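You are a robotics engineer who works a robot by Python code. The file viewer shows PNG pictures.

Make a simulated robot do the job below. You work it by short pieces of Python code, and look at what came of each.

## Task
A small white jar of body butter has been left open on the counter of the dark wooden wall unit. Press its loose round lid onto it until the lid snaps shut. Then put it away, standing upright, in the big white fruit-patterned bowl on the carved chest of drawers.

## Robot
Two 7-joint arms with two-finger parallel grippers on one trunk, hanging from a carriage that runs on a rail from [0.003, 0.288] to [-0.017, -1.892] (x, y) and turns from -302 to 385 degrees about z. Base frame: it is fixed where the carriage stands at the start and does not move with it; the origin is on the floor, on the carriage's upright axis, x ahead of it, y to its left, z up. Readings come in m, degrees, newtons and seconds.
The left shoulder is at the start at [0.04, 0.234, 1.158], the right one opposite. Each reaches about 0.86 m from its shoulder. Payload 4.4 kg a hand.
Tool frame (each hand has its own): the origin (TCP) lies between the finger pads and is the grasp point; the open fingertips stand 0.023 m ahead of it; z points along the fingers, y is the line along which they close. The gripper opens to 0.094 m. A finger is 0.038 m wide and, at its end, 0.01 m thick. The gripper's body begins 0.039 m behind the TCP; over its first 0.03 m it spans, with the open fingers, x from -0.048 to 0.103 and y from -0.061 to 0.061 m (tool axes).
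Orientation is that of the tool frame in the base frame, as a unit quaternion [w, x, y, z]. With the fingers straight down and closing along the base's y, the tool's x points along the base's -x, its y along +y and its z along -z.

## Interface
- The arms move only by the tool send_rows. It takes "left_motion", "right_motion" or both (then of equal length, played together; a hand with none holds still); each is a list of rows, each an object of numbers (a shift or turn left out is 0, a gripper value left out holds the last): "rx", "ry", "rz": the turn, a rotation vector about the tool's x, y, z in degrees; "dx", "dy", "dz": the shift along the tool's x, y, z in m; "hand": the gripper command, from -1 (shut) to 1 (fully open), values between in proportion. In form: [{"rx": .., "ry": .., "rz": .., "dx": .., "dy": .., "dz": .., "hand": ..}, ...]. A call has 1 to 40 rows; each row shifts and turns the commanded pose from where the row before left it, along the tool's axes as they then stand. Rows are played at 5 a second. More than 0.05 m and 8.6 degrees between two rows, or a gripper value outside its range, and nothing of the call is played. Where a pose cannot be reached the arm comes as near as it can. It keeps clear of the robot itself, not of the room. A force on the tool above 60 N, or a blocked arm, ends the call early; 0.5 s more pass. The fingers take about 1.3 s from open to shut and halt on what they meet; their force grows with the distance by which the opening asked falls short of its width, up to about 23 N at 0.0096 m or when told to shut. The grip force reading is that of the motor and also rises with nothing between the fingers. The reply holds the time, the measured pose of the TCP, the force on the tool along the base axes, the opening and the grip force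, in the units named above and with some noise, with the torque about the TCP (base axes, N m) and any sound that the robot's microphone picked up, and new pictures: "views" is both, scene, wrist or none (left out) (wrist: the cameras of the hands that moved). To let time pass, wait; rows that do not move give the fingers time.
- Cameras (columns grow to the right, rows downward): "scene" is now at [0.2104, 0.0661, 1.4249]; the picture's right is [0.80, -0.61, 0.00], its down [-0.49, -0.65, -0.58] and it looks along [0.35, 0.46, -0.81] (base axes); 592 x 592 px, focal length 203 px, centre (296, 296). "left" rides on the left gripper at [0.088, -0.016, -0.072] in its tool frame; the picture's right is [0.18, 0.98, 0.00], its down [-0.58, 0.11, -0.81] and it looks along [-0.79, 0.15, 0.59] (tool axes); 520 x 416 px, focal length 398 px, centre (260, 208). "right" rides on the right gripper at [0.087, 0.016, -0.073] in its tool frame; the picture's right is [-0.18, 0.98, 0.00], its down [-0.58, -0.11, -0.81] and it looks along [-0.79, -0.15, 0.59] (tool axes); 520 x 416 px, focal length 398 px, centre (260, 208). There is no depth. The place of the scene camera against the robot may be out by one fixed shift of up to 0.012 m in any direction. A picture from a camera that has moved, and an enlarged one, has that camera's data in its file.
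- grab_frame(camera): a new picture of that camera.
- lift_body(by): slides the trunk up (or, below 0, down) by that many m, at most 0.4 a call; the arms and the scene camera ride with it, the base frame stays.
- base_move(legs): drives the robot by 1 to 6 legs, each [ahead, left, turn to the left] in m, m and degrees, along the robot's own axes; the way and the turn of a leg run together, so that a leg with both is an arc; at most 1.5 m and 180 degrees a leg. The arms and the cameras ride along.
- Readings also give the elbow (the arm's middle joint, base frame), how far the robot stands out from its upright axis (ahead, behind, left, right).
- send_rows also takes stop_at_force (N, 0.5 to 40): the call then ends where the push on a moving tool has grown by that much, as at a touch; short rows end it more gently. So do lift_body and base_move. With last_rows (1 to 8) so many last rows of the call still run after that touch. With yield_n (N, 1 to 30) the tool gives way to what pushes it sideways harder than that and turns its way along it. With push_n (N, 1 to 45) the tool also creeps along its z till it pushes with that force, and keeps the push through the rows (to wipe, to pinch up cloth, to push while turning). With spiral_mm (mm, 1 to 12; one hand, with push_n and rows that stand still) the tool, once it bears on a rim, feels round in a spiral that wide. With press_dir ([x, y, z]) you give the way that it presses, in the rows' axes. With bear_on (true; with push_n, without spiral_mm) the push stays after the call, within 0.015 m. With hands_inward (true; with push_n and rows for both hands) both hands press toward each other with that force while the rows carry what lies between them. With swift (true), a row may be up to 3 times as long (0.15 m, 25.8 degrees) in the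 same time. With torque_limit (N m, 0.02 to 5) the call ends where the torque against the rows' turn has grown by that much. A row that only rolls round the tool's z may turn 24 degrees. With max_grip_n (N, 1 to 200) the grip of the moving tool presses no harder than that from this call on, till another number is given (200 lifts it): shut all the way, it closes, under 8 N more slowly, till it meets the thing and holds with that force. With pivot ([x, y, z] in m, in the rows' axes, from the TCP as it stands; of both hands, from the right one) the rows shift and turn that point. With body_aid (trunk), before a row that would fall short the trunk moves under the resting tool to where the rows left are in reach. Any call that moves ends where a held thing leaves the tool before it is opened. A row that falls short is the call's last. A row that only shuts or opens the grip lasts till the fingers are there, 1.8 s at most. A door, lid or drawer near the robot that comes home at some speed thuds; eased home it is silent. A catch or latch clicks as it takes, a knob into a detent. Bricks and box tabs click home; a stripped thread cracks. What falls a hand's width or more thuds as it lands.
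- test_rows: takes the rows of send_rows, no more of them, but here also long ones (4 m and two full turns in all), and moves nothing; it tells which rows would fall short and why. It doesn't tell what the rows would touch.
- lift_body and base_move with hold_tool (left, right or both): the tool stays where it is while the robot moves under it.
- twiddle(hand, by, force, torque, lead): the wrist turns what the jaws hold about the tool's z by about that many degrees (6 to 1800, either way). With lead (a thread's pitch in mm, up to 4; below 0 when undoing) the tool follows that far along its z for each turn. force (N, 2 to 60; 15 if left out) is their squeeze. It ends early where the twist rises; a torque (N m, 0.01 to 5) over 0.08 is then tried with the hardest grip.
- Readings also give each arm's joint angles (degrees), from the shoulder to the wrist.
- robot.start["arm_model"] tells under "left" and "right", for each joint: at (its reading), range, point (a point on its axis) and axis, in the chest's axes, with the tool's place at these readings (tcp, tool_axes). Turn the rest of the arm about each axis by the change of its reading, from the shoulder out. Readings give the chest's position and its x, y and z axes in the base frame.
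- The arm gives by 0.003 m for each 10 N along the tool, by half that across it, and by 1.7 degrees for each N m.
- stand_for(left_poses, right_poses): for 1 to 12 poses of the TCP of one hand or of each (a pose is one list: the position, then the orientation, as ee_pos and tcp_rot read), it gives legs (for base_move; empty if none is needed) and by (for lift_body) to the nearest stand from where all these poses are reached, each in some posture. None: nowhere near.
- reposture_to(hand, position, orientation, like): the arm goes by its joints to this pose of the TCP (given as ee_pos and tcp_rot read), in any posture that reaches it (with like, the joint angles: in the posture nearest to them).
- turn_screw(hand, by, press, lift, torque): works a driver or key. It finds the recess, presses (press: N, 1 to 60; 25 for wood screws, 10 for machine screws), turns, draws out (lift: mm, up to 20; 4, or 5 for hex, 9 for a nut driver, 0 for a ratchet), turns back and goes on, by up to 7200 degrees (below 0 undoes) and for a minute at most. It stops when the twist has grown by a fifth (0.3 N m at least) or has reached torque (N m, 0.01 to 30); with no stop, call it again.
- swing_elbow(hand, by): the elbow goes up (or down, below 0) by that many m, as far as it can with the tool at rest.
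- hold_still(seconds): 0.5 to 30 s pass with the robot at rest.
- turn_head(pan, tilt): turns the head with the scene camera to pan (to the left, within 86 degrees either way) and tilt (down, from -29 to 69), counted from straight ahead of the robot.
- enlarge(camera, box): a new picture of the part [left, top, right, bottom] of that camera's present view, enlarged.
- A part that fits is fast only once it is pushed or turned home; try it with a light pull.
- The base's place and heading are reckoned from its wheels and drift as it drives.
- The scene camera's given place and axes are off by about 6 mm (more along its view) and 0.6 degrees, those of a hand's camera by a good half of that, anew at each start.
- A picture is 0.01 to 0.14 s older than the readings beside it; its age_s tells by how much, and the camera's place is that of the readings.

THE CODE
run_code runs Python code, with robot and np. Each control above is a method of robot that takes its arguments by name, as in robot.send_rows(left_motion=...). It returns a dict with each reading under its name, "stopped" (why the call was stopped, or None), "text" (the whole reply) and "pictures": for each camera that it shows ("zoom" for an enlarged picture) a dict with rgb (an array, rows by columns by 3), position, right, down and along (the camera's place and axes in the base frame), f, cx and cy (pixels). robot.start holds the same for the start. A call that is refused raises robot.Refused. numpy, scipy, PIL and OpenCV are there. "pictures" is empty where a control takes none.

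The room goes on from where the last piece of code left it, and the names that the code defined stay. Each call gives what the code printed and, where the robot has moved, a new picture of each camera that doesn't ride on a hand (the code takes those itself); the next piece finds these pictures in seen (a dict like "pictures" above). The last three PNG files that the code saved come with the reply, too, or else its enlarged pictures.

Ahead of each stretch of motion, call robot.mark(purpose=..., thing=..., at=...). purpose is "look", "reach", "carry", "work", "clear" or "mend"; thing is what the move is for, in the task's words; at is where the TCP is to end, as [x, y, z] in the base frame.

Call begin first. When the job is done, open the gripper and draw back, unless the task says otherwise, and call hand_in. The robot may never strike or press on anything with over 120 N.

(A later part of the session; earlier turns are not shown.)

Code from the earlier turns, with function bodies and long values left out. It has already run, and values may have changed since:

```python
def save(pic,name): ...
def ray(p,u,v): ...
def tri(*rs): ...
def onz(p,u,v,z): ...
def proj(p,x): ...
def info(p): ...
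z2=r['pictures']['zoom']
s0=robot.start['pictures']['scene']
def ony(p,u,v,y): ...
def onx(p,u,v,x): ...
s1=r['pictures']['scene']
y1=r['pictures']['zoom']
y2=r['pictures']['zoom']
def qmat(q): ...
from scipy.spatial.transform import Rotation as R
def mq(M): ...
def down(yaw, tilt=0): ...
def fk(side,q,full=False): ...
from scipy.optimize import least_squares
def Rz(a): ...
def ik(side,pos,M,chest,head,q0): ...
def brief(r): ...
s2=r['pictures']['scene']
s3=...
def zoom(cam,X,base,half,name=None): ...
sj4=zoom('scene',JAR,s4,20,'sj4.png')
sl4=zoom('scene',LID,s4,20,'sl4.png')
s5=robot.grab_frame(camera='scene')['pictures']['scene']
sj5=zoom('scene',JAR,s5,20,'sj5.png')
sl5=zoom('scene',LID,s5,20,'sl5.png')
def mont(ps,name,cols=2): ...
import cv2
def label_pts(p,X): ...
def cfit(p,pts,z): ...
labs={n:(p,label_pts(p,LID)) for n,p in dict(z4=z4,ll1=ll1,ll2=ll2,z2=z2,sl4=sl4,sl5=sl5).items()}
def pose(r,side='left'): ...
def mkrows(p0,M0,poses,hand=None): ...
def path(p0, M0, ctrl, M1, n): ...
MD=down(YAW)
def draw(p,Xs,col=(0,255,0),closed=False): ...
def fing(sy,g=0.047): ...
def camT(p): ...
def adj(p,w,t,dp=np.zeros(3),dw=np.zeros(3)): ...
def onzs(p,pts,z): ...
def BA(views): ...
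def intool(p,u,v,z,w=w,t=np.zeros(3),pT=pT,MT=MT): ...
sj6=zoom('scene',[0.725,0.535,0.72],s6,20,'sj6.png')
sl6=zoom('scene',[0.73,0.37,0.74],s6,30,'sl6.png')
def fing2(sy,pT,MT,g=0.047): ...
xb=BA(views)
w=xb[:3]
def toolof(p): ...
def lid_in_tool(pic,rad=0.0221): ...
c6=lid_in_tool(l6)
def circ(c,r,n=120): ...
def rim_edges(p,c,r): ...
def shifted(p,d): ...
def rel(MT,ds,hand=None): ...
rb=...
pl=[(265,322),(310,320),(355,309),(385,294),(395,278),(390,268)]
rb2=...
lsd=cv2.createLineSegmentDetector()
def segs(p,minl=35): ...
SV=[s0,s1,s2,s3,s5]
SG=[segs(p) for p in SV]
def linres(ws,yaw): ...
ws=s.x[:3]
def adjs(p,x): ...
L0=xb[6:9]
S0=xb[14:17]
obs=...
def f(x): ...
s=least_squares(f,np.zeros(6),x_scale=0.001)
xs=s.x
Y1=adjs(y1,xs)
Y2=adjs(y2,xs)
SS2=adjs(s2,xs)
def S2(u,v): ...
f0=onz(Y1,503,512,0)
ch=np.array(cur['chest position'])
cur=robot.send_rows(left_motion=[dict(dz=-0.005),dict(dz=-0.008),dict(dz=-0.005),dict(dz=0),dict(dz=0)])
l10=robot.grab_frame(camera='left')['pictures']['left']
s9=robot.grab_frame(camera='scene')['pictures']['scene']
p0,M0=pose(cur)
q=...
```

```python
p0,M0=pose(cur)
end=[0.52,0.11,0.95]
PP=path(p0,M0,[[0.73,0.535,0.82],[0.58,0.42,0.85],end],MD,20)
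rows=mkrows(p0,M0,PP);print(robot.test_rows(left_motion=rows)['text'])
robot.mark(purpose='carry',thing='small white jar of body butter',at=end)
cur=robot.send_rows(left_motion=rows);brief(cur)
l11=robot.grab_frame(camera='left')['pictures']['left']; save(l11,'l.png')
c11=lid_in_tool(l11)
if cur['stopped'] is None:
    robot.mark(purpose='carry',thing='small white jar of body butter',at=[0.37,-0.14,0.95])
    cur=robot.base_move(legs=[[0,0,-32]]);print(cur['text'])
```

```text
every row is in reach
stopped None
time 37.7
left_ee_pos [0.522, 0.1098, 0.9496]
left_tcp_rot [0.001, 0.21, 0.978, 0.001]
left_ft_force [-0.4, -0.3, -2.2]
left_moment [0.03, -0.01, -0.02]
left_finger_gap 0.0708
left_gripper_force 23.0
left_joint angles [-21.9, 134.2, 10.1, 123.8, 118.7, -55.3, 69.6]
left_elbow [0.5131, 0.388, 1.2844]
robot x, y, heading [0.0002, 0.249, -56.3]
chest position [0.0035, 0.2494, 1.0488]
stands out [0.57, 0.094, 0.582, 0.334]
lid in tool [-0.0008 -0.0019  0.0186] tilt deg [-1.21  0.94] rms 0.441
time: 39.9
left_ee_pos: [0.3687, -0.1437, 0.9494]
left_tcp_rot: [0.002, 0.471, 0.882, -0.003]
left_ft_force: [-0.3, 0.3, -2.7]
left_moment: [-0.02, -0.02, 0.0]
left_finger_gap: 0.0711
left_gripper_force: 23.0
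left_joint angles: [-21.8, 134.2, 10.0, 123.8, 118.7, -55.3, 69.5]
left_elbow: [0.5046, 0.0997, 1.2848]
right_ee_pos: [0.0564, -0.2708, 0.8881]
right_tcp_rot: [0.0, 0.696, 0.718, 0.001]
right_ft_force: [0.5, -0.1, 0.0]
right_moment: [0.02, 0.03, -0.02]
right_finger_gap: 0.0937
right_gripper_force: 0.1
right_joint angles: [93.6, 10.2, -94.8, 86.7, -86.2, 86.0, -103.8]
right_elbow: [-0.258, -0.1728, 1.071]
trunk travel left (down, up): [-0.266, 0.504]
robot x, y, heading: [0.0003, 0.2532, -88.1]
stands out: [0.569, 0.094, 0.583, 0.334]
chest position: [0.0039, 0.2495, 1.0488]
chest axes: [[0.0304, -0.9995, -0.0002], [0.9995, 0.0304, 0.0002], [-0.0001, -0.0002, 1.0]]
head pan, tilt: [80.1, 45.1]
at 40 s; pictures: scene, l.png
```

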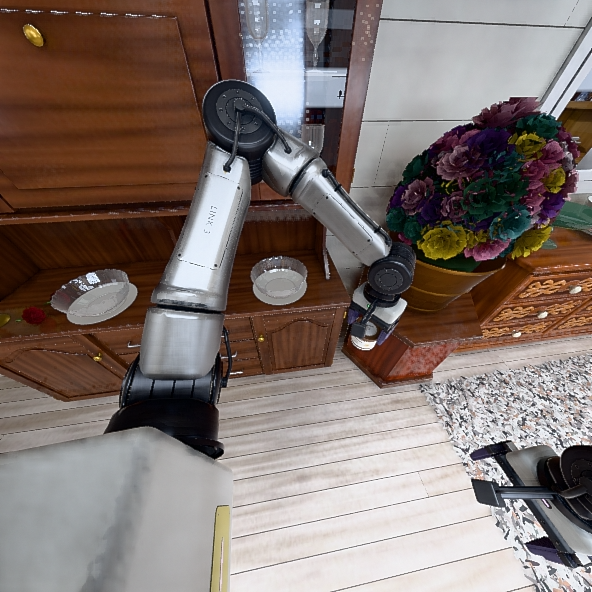

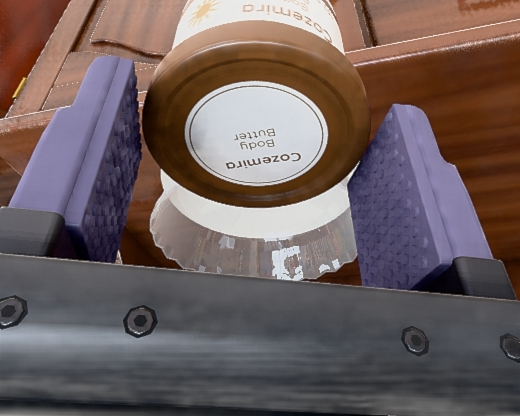

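```python
s10=robot.grab_frame(camera='scene')['pictures']['scene'];s10['head']=-88.25;S10=adjs(s10,xs)
fz=robot.enlarge(camera='scene',box=[372,80,592,300])['pictures']['zoom'];fz['head']=-88.25;FZ=adjs(fz,xs)
sil=[(S10,[(387,205),(405,165),(440,135),(480,110),(525,97),(565,120),(580,160),(572,200),(548,240)]),
(Y2,[(28,195),(55,120),(110,70),(170,33),(250,52),(310,90),(350,150),(370,190),(335,245),(50,260)]),
(SS2,[(10,235),(60,243),(110,265),(135,290),(150,312),(135,340)])]
def f(x):
    out=[]
    for p,pts in sil:
        for u,v in pts:
            o,d=ray(p,u,v);out.append(np.linalg.norm(np.cross(x[:3]-o,d))-x[3])
    return out
s=least_squares(f,[0.87,-0.73,1.03,0.3]);print(s.x.round(3),s.fun.round(2));FB=s.x
T,O,pts=fk('left',cur['left_joint angles'],True);ch=np.array(cur['chest position']);W=(Rz(-88.25)@np.vstack([pts,T]).T).T+ch
for P in W[2:]: print(P.round(3),'centre line to ball surface',round(np.hypot(P[0]-FB[0],P[2]-FB[2])-FB[3],3))
save(fz,'z1.png')
```

```text
[ 0.785 -0.668  1.073  0.253] [ 0.02  0.   -0.01 -0.    0.01 -0.   -0.01 -0.    0.02 -0.01 -0.01 -0.01
  0.02  0.   -0.01 -0.01  0.02 -0.02 -0.    0.01  0.   -0.01 -0.01  0.02
 -0.01]
[0.321 0.19  1.121] centre line to ball surface 0.213
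[0.508 0.098 1.283] centre line to ball surface 0.095
[0.475 0.005 1.237] centre line to ball surface 0.097
[ 0.369 -0.143  1.111] centre line to ball surface 0.164
[ 0.369 -0.143  1.056] centre line to ball surface 0.163
[ 0.369 -0.143  0.949] centre line to ball surface 0.18
at 40 s; pictures: z1.png
```

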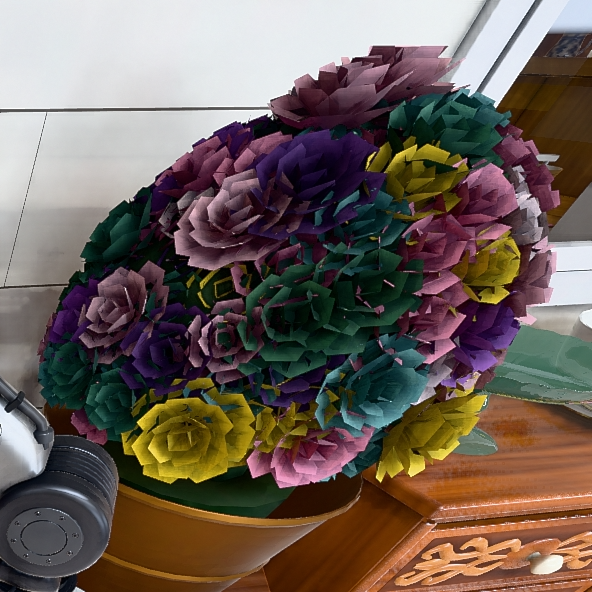

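```python
d=Rz(112.25)@np.array([-0.0195,-2.13,0])/2
legs=[[0,0,-24],[float(d[0]),float(d[1]),0],[float(d[0]),float(d[1]),0],[0,0,25]];print(legs)
robot.mark(purpose='carry',thing='small white jar of body butter',at=[0.355,-2.27,0.95])
cur=robot.base_move(legs=legs);print(cur['text'])
s11=cur['pictures']['scene']
l12=robot.grab_frame(camera='left')['pictures']['left']; save(l12,'l.png')
```

```text
[[0, 0, -24], [0.9893924607978942, 0.3942367575661699, 0], [0.9893924607978942, 0.3942367575661699, 0], [0, 0, 25]]
time: 77.4
left_ee_pos: [0.3535, -2.2764, 0.9492]
left_tcp_rot: [0.002, 0.464, 0.886, -0.002]
left_ft_force: [0.6, -0.4, -1.0]
left_moment: [-0.01, -0.01, 0.01]
left_finger_gap: 0.0709
left_gripper_force: 23.2
left_joint angles: [-21.8, 134.2, 10.1, 123.8, 118.7, -55.3, 69.5]
left_elbow: [0.4898, -2.0309, 1.2847]
right_ee_pos: [0.0453, -2.4091, 0.8886]
right_tcp_rot: [0.0, 0.691, 0.723, 0.0]
right_ft_force: [0.0, 1.1, 0.1]
right_moment: [0.0, -0.01, -0.01]
right_finger_gap: 0.0937
right_gripper_force: 0.1
right_joint angles: [93.6, 10.2, -94.8, 86.6, -86.2, 86.0, -103.8]
right_elbow: [-0.2687, -2.3133, 1.0708]
trunk travel left (down, up): [-0.266, 0.504]
robot x, y, heading: [-0.0182, -1.8901, -87.4]
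stands out: [0.57, 0.094, 0.582, 0.335]
chest position: [-0.0184, -1.8888, 1.0496]
chest axes: [[0.0468, -0.9989, 0.0001], [0.9989, 0.0468, -0.0003], [0.0003, 0.0001, 1.0]]
head pan, tilt: [80.1, 45.1]
cut short: leg 3
at 77 s; pictures: scene, l.png
```

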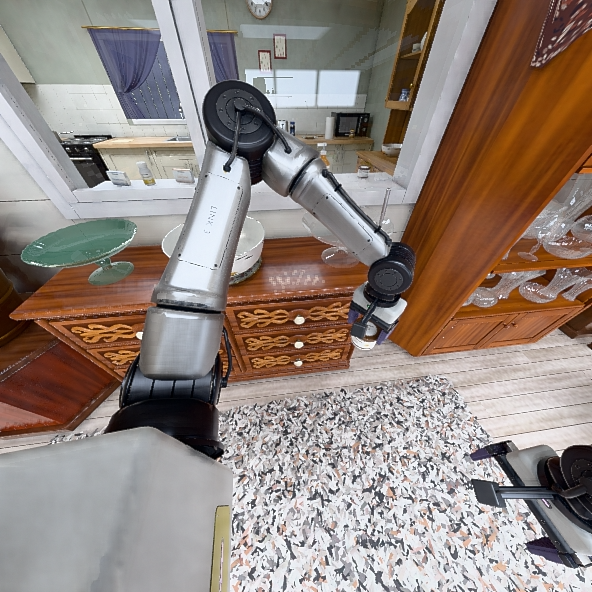

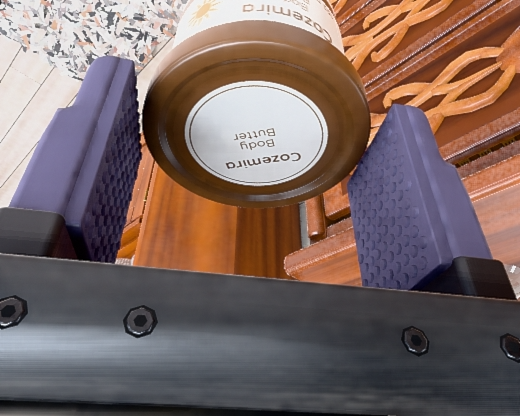

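```python
bz=robot.enlarge(camera='scene',box=[150,185,280,315])['pictures']['zoom'];bz['head']=-87.3;save(bz,'z1.png');BZ=adjs(bz,xs)
s11['head']=-87.3;S11=adjs(s11,xs)
cz=robot.enlarge(camera='scene',box=[270,170,400,300])['pictures']['zoom'];cz['head']=-87.3;save(cz,'z2.png');CZ=adjs(cz,xs)
print('near corner',tri(ray(Y1,243,542),ray(S11,10,317)))
for z in [0.86,0.88,0.90,0.92,0.94]: print(z,cfit(Y1,rb,z),(onz(S11,162,245,z)+onz(S11,264,232,z))/2)
```

```text
near corner (array([ 0.67242338, -1.12438617,  0.78156689]), [0.00331033725959852, 0.0033103372595981815])
0.86 (array([ 0.99  , -2.099 ,  0.2271]), 0.00233) [ 0.99778161 -1.80358492  0.86      ]
0.88 (array([ 0.9635, -2.0339,  0.2197]), 0.00225) [ 0.95936049 -1.8144567   0.88      ]
0.9 (array([ 0.9371, -1.9688,  0.2122]), 0.00218) [ 0.92093938 -1.82532848  0.9       ]
0.92 (array([ 0.9106, -1.9037,  0.2048]), 0.0021) [ 0.88251827 -1.83620026  0.92      ]
0.94 (array([ 0.8841, -1.8386,  0.1974]), 0.00202) [ 0.84409715 -1.84707204  0.94      ]
at 77 s; pictures: z1.png, z2.png
```

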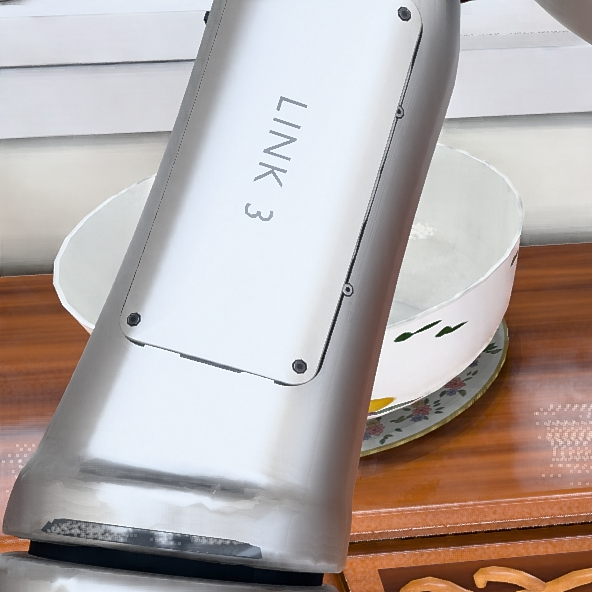

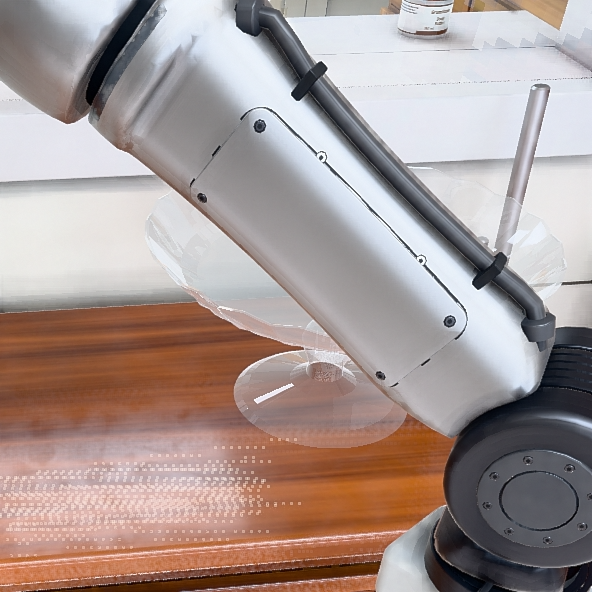

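```python
rb3=[(155,175),(110,198),(68,235),(54,265),(55,290),(66,308),(85,322),(440,144),(480,160),(510,183),(524,212),(519,240),(495,272),(450,302),(395,325)]
pl3=[(505,322),(509,345),(495,380),(460,412),(410,440),(362,456)]
def fit2(A,B):
    def f(x): return np.concatenate([np.linalg.norm(onzs(p,pts,x[2])[:,:2]-x[:2],axis=1)-x[3] for p,pts in (A,B)])
    s=least_squares(f,[0.9,-1.85,0.9,0.2]);return s.x.round(4),s.fun.std().round(4)
print('rim',fit2((Y1,rb),(BZ,rb3)));print('plate',fit2((Y1,pl),(BZ,pl3)))
for z in [0.91,0.92,0.93,0.94]: print(z,cfit(BZ,rb3,z))
for z in [0.78,0.79,0.80]: print('plate',z,cfit(BZ,pl3,z),'edge',onz(BZ,500,500,z).round(3))
print('glass stand foot',onz(CZ,322,398,0.78).round(3), 'rim left',onz(CZ,146,230,0.94).round(3))
print('green',onz(S11,110,273,0.78).round(3),onz(S11,137,228,0.93).round(3))
```

```text
rim (array([ 0.882 , -1.8437,  0.9384,  0.1979]), np.float64(0.0033))
plate (array([ 0.5119, -1.1736,  1.4623,  1.0919]), np.float64(0.0032))
0.91 (array([ 0.9334, -1.8276,  0.2118]), 0.00132)
0.92 (array([ 0.9134, -1.8331,  0.2069]), 0.00129)
0.93 (array([ 0.8935, -1.8387,  0.2019]), 0.00126)
0.94 (array([ 0.8735, -1.8442,  0.197 ]), 0.00123)
plate 0.78 (array([ 0.9141, -1.8339,  0.1762]), 0.00079) edge [ 0.668 -1.999  0.78 ]
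plate 0.79 (array([ 0.8992, -1.838 ,  0.173 ]), 0.00078) edge [ 0.658 -2.001  0.79 ]
plate 0.8 (array([ 0.8843, -1.8421,  0.1699]), 0.00076) edge [ 0.647 -2.002  0.8  ]
glass stand foot [ 0.881 -2.392  0.78 ] rim left [ 0.959 -2.21   0.94 ]
green [ 0.893 -1.345  0.78 ] [ 0.998 -1.492  0.93 ]
at 77 s; pictures: none, as the robot has not moved
```

```python
p0,M0=pose(cur);MB=down(0);ch=np.array(cur['chest position'])
end=[0.80,-1.865,1.05]
PP=path(p0,M0,[[0.50,-2.24,1.05],[0.62,-1.95,1.08],end],MB,22)
P2=path(np.array(end),MB,[[0.875,-1.845,1.02],[0.875,-1.845,0.87]],MB,9)
q=np.array(cur['left_joint angles'])
for i,(pos,M) in enumerate(PP+P2):
    q,e,pts=ik('left',pos,M,ch,-87.3,q)
    if i%3==0: print(pos.round(3),q.round(0),round(e,2),pts[3].round(3))
t=robot.test_rows(left_motion=mkrows(p0,M0,PP+P2));print(t['text'])
if 'every row is in reach' in t['text']:
    robot.mark(purpose='carry',thing='small white jar of body butter',at=[0.875,-1.845,0.875])
    cur=robot.send_rows(left_motion=mkrows(p0,M0,PP));brief(cur)
    l13=robot.grab_frame(camera='left')['pictures']['left']; save(l13,'l.png')
    bz2=robot.enlarge(camera='scene',box=[150,165,280,295])['pictures']['zoom'];bz2['head']=-87.3;save(bz2,'z1.png');BZ2=adjs(bz2,xs)
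```

```text
[ 0.364 -2.273  0.956] [-20. 133.   9. 123. 119. -57.  69.] 0.0 [ 0.493 -2.022  1.283]
[ 0.413 -2.248  0.987] [ -7. 129.  -1. 122. 120. -63.  66.] 0.0 [ 0.512 -1.964  1.279]
[ 0.478 -2.19   1.02 ] [ 13. 129. -19. 121. 123. -70.  61.] 0.0 [ 0.513 -1.879  1.279]
[ 0.548 -2.109  1.045] [ 30. 136. -39. 119. 125. -73.  53.] 0.0 [ 0.486 -1.797  1.283]
[ 0.619 -2.022  1.058] [ 40. 142. -54. 111. 125. -77.  44.] 0.0 [ 0.46  -1.742  1.277]
[ 0.691 -1.944  1.061] [ 44. 143. -64.  99. 124. -80.  36.] 0.0 [ 0.456 -1.72   1.263]
[ 0.756 -1.89   1.056] [ 45. 139. -70.  83. 124. -82.  31.] 0.0 [ 0.475 -1.725  1.244]
[ 0.8   -1.865  1.05 ] [ 45. 134. -73.  71. 124. -85.  27.] 0.0 [ 0.498 -1.74   1.226]
[ 0.844 -1.853  1.013] [ 47. 126. -77.  58. 123. -84.  21.] 0.0 [ 0.53  -1.763  1.19 ]
[ 0.871 -1.846  0.929] [ 54. 119. -88.  51. 123. -78.  16.] 0.0 [ 0.555 -1.78   1.141]
[ 0.875 -1.845  0.87 ] [ 60. 115. -98.  50. 124. -73.  15.] 0.0 [ 0.564 -1.786  1.113]
every row is in reach
stopped None
time 82.2
left_ee_pos [0.8, -1.863, 1.0502]
left_tcp_rot [-0.004, -0.001, 1.0, -0.002]
left_ft_force [0.2, 0.7, -1.6]
left_moment [0.02, -0.01, 0.0]
left_finger_gap 0.0709
left_gripper_force 22.9
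left_joint angles [57.7, 131.4, -68.1, 70.7, 110.9, -93.8, 31.4]
left_elbow [0.5114, -1.7177, 1.18]
robot x, y, heading [-0.0183, -1.8901, -87.4]
chest position [-0.0173, -1.8881, 1.0517]
stands out [0.57, 0.224, 0.873, 0.334]
at 82 s; pictures: scene, l.png, z1.png
```

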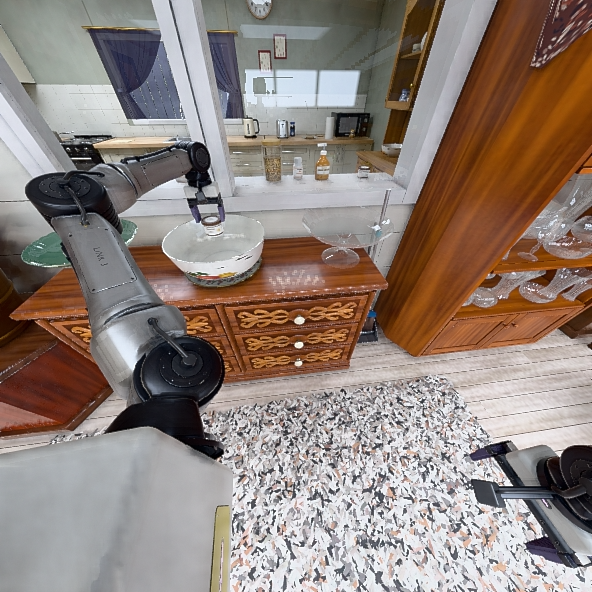

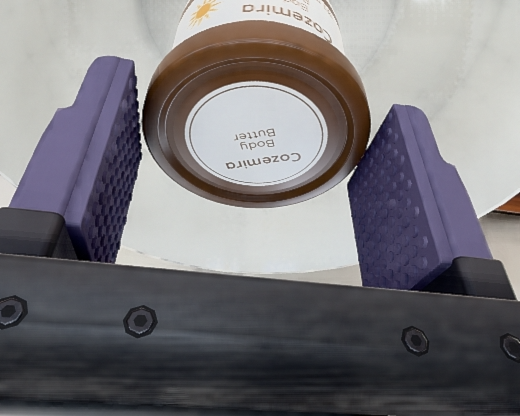

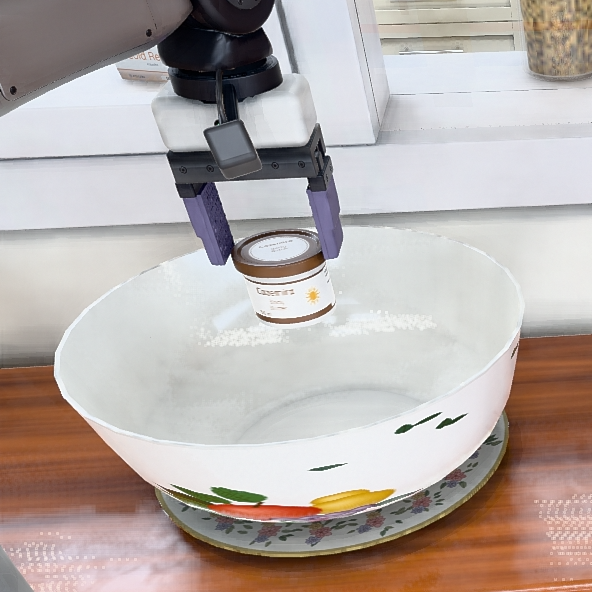

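```python
rb4=[(54,360),(66,330),(110,292),(160,264),(380,226),(440,235),(490,258),(518,288),(524,315),(505,352),(460,388),(400,416),(320,438),(240,447),(160,443),(100,423),(62,393)]
rl=[(130,264),(200,271),(260,273),(330,270),(480,218),(518,192),(8,178)]
L13=adj(l13,w,np.zeros(3))
print(fit2((BZ2,rb4),(L13,rl)),fit2((BZ2,rb4),(Y1,rb)))
fl=[(250,420),(275,402),(310,391),(350,387),(390,390),(415,398)]
for z in [0.79,0.80,0.81,0.82]: print('floor ring',z,cfit(BZ2,fl,z),onz(BZ2,340,387,z).round(3))
pl4=[(155,490),(175,522),(220,548),(280,557),(350,550),(420,530),(475,493),(505,450),(508,425)]
for z in [0.78,0.79,0.80]: print('plate',z,cfit(BZ2,pl4,z))
pT,MT=toolof(l13);Lw=pT+MT@c6[:3];print(Lw,proj(BZ2,Lw),R.from_matrix(MB.T@MT).as_rotvec(degrees=True).round(2))
a=l13['rgb'].astype(float);a=np.clip((a-150)*4,0,255);q=dict(L13);q['rgb']=a
for r_ in [0.05,0.08]: q=draw(q,circ([0.885,-1.843,0.805],r_))
save(q,'m1.png')
```

```text
(array([ 0.888 , -1.8413,  0.9337,  0.2004]), np.float64(0.0049)) (array([ 0.8811, -1.8434,  0.9385,  0.1979]), np.float64(0.0033))
floor ring 0.79 (array([ 0.9027, -1.8324,  0.1044]), 0.00186) [ 1.006 -1.828  0.79 ]
floor ring 0.8 (array([ 0.8877, -1.8366,  0.1025]), 0.00183) [ 0.989 -1.832  0.8  ]
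floor ring 0.81 (array([ 0.8727, -1.8408,  0.1006]), 0.00179) [ 0.972 -1.836  0.81 ]
floor ring 0.82 (array([ 0.8577, -1.845 ,  0.0987]), 0.00176) [ 0.955 -1.841  0.82 ]
plate 0.78 (array([ 0.9127, -1.8331,  0.176 ]), 0.00088)
plate 0.79 (array([ 0.8978, -1.8372,  0.1728]), 0.00086)
plate 0.8 (array([ 0.8829, -1.8414,  0.1697]), 0.00084)
[ 0.79995732 -1.86372246  1.03177269] [279.50175668 251.43734628] [ 0.14  0.17 -0.11]
at 82 s; pictures: m1.png
```

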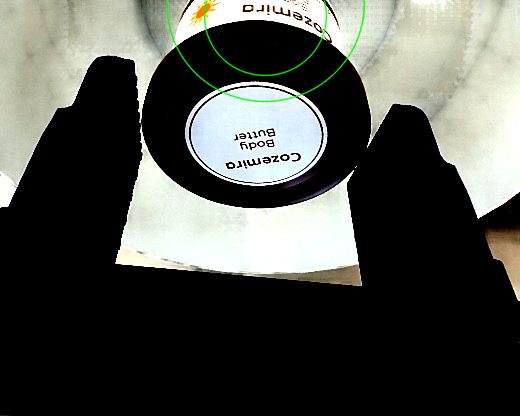

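```python
p0,M0=pose(cur)
end=[0.874,-1.843,0.892]
PP=path(p0,M0,[[0.872,-1.845,1.03],end],MB,11)
robot.mark(purpose='carry',thing='small white jar of body butter',at=[0.874,-1.843,0.87])
cur=robot.send_rows(left_motion=mkrows(p0,M0,PP));brief(cur)
if cur['stopped'] is None:
    cur=robot.send_rows(left_motion=[dict(dz=0.004)]*10,stop_at_force=3.5);brief(cur);print([l for l in cur['text'].split('\n') if 'heard' in l])
l14=robot.grab_frame(camera='left')['pictures']['left']; save(l14,'l.png')
bz3=robot.enlarge(camera='scene',box=[150,165,280,295])['pictures']['zoom'];save(bz3,'z1.png')
pT,MT=toolof(l14);print(pT.round(4),R.from_matrix(MB.T@MT).as_rotvec(degrees=True).round(2))
```

```text
stopped None
time 84.8
left_ee_pos [0.8778, -1.845, 0.893]
left_tcp_rot [0.002, 0.0, 1.0, 0.002]
left_ft_force [1.0, -0.2, -1.3]
left_moment [-0.01, -0.01, 0.0]
left_finger_gap 0.0709
left_gripper_force 22.5
left_joint angles [71.3, 116.2, -91.8, 49.0, 108.3, -81.4, 18.6]
left_elbow [0.5625, -1.7697, 1.093]
robot x, y, heading [-0.0183, -1.8901, -87.4]
chest position [-0.0174, -1.8881, 1.0517]
stands out [0.57, 0.168, 0.946, 0.334]
stopped stopped in row 9 (left hand): the force on the tool changed by as much as was asked; the commanded pose now lies on the row's line, as far along as the tool got
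time 87.1
left_ee_pos [0.877, -1.8441, 0.8635]
left_tcp_rot [0.002, 0.0, 1.0, 0.002]
left_ft_force [-0.6, 0.2, -1.8]
left_moment [0.01, -0.01, 0.01]
left_finger_gap 0.0709
left_gripper_force 23.2
left_joint angles [74.6, 115.7, -97.4, 49.4, 108.9, -78.4, 18.6]
left_elbow [0.5629, -1.7708, 1.0823]
robot x, y, heading [-0.0183, -1.8901, -87.4]
chest position [-0.0172, -1.8881, 1.0516]
stands out [0.57, 0.169, 0.945, 0.334]
[]
[ 0.8768 -1.8425  0.8641] [-0.31 -0.32 -0.1 ]
at 87 s; pictures: scene, l.png, z1.png
```

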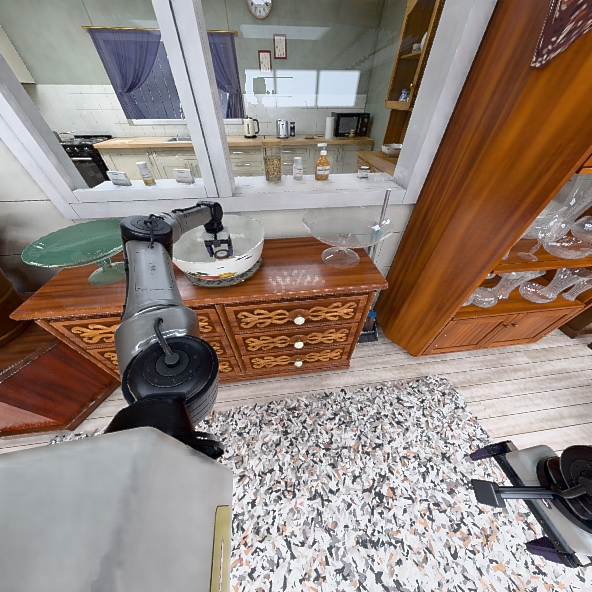

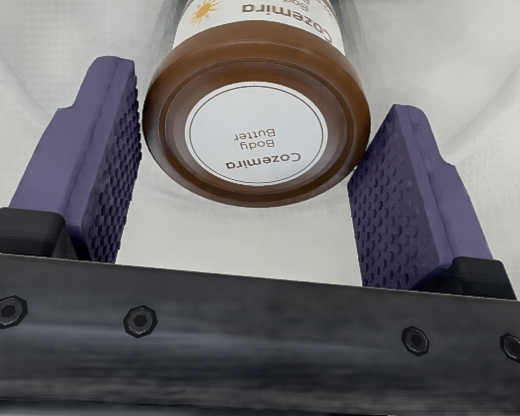

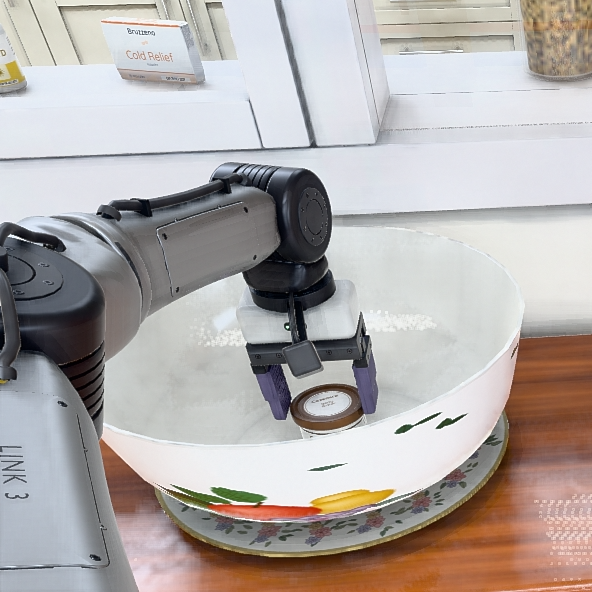

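```python
cur=robot.send_rows(left_motion=[dict(dz=0.002),dict(dz=0),dict(dz=0)]);print(cur['left_ee_pos'],cur['left_ft_force'],cur.get('left_mean force'))
if cur['left_mean force'][2]>-0.7:
    robot.mark(purpose='clear',thing='small white jar of body butter',at=[0.60,-1.95,1.04])
    cur=robot.send_rows(left_motion=[dict(hand=1)]);brief(cur);print([l for l in cur['text'].split('\n') if 'heard' in l])
l15=robot.grab_frame(camera='left')['pictures']['left']; save(l15,'l.png')
```

```text
[0.8769, -1.8438, 0.8632] [-0.1, -0.2, 2.6] [-0.35, 0.4, 2.93]
stopped None
time 89.0
left_ee_pos [0.8769, -1.8439, 0.8632]
left_tcp_rot [0.003, 0.0, 1.0, 0.001]
left_ft_force [-0.5, -1.2, 0.3]
left_moment [-0.02, 0.02, -0.02]
left_finger_gap 0.0936
left_gripper_force 0.0
left_joint angles [74.7, 115.8, -97.5, 49.4, 109.0, -78.3, 18.6]
left_elbow [0.5629, -1.7708, 1.0823]
robot x, y, heading [-0.0183, -1.8901, -87.4]
chest position [-0.0172, -1.8881, 1.0517]
stands out [0.57, 0.169, 0.945, 0.334]
[]
at 89 s; pictures: scene, l.png
```

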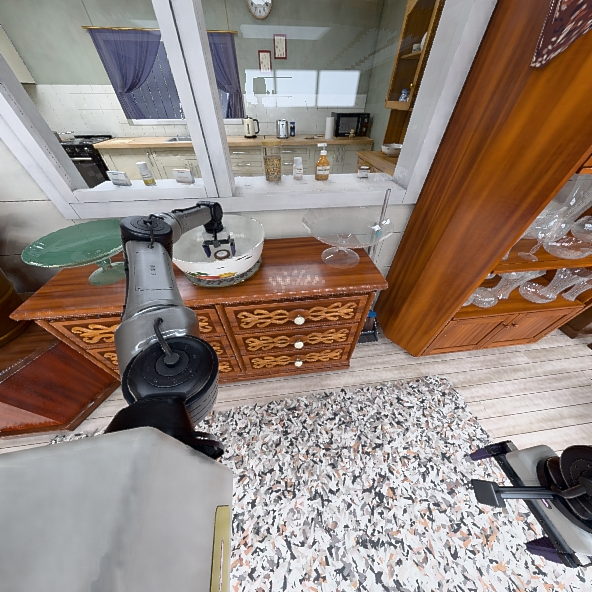

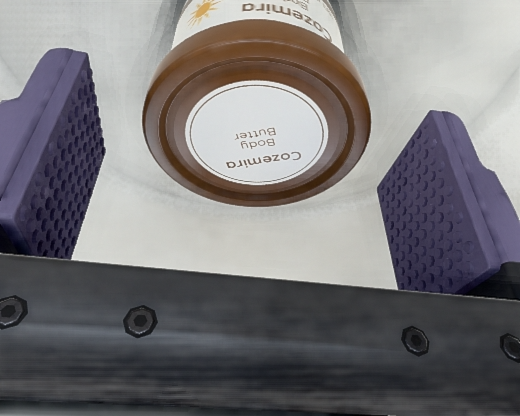

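```python
p0,M0=pose(cur)
end=[0.66,-1.85,1.05]
PP=path(p0,M0,[[0.875,-1.844,0.98],[0.84,-1.845,1.05],end],MB,13)
rows=mkrows(p0,M0,PP);print(robot.test_rows(left_motion=rows)['text'])
robot.mark(purpose='clear',thing='small white jar of body butter',at=end)
cur=robot.send_rows(left_motion=rows);brief(cur);print([l for l in cur['text'].split('\n') if 'heard' in l])
l16=robot.grab_frame(camera='left')['pictures']['left']; save(l16,'l.png')
zj=zoom('left',[0.877,-1.844,0.825],l16,60,'z2.png')
bz4=robot.enlarge(camera='scene',box=[150,165,280,295])['pictures']['zoom'];save(bz4,'z1.png')
```

```text
every row is in reach
stopped None
time 92.1
left_ee_pos [0.6584, -1.8502, 1.0487]
left_tcp_rot [0.004, 0.001, 1.0, 0.002]
left_ft_force [0.3, -0.7, 0.2]
left_moment [0.0, -0.04, -0.05]
left_finger_gap 0.0936
left_gripper_force 0.1
left_joint angles [74.7, 146.9, -66.0, 106.2, 106.5, -100.8, 50.8]
left_elbow [0.4345, -1.6226, 1.1416]
robot x, y, heading [-0.0183, -1.8901, -87.4]
chest position [-0.0163, -1.8895, 1.0496]
stands out [0.57, 0.316, 0.73, 0.334]
[]
at 92 s; pictures: scene, l.png, z2.png, z1.png
```

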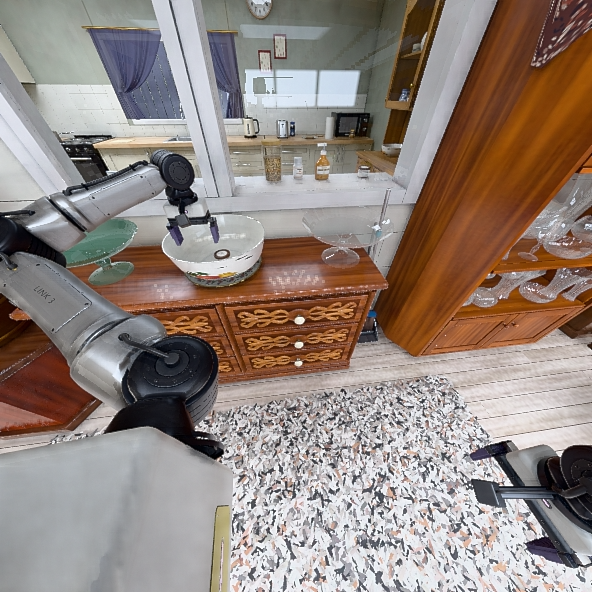

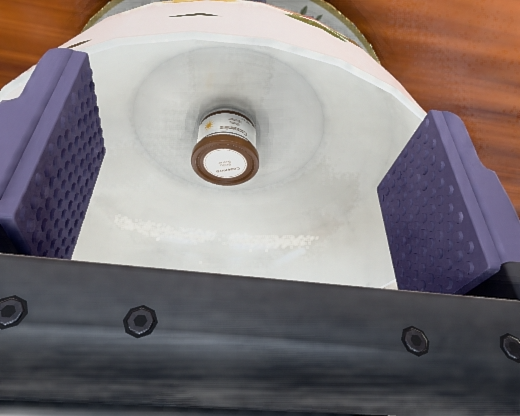

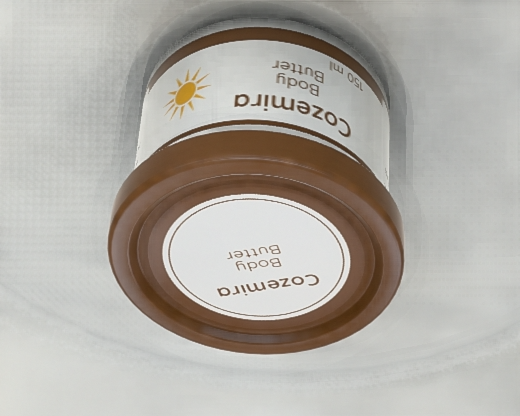

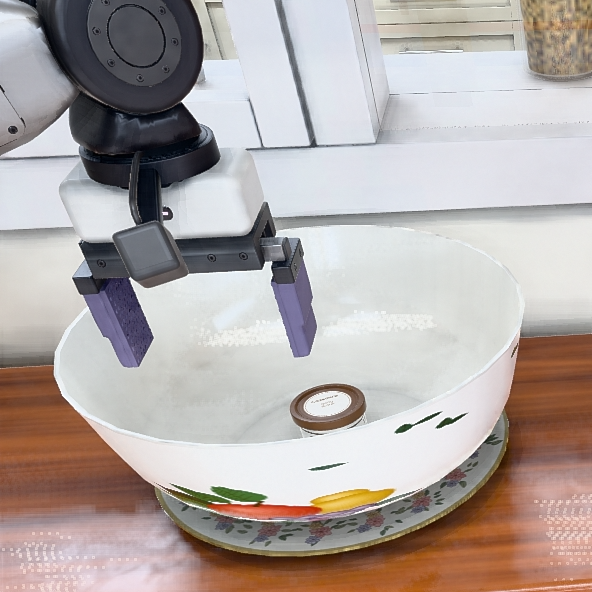

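Request:
hand_in()

```text
Handed in.
```

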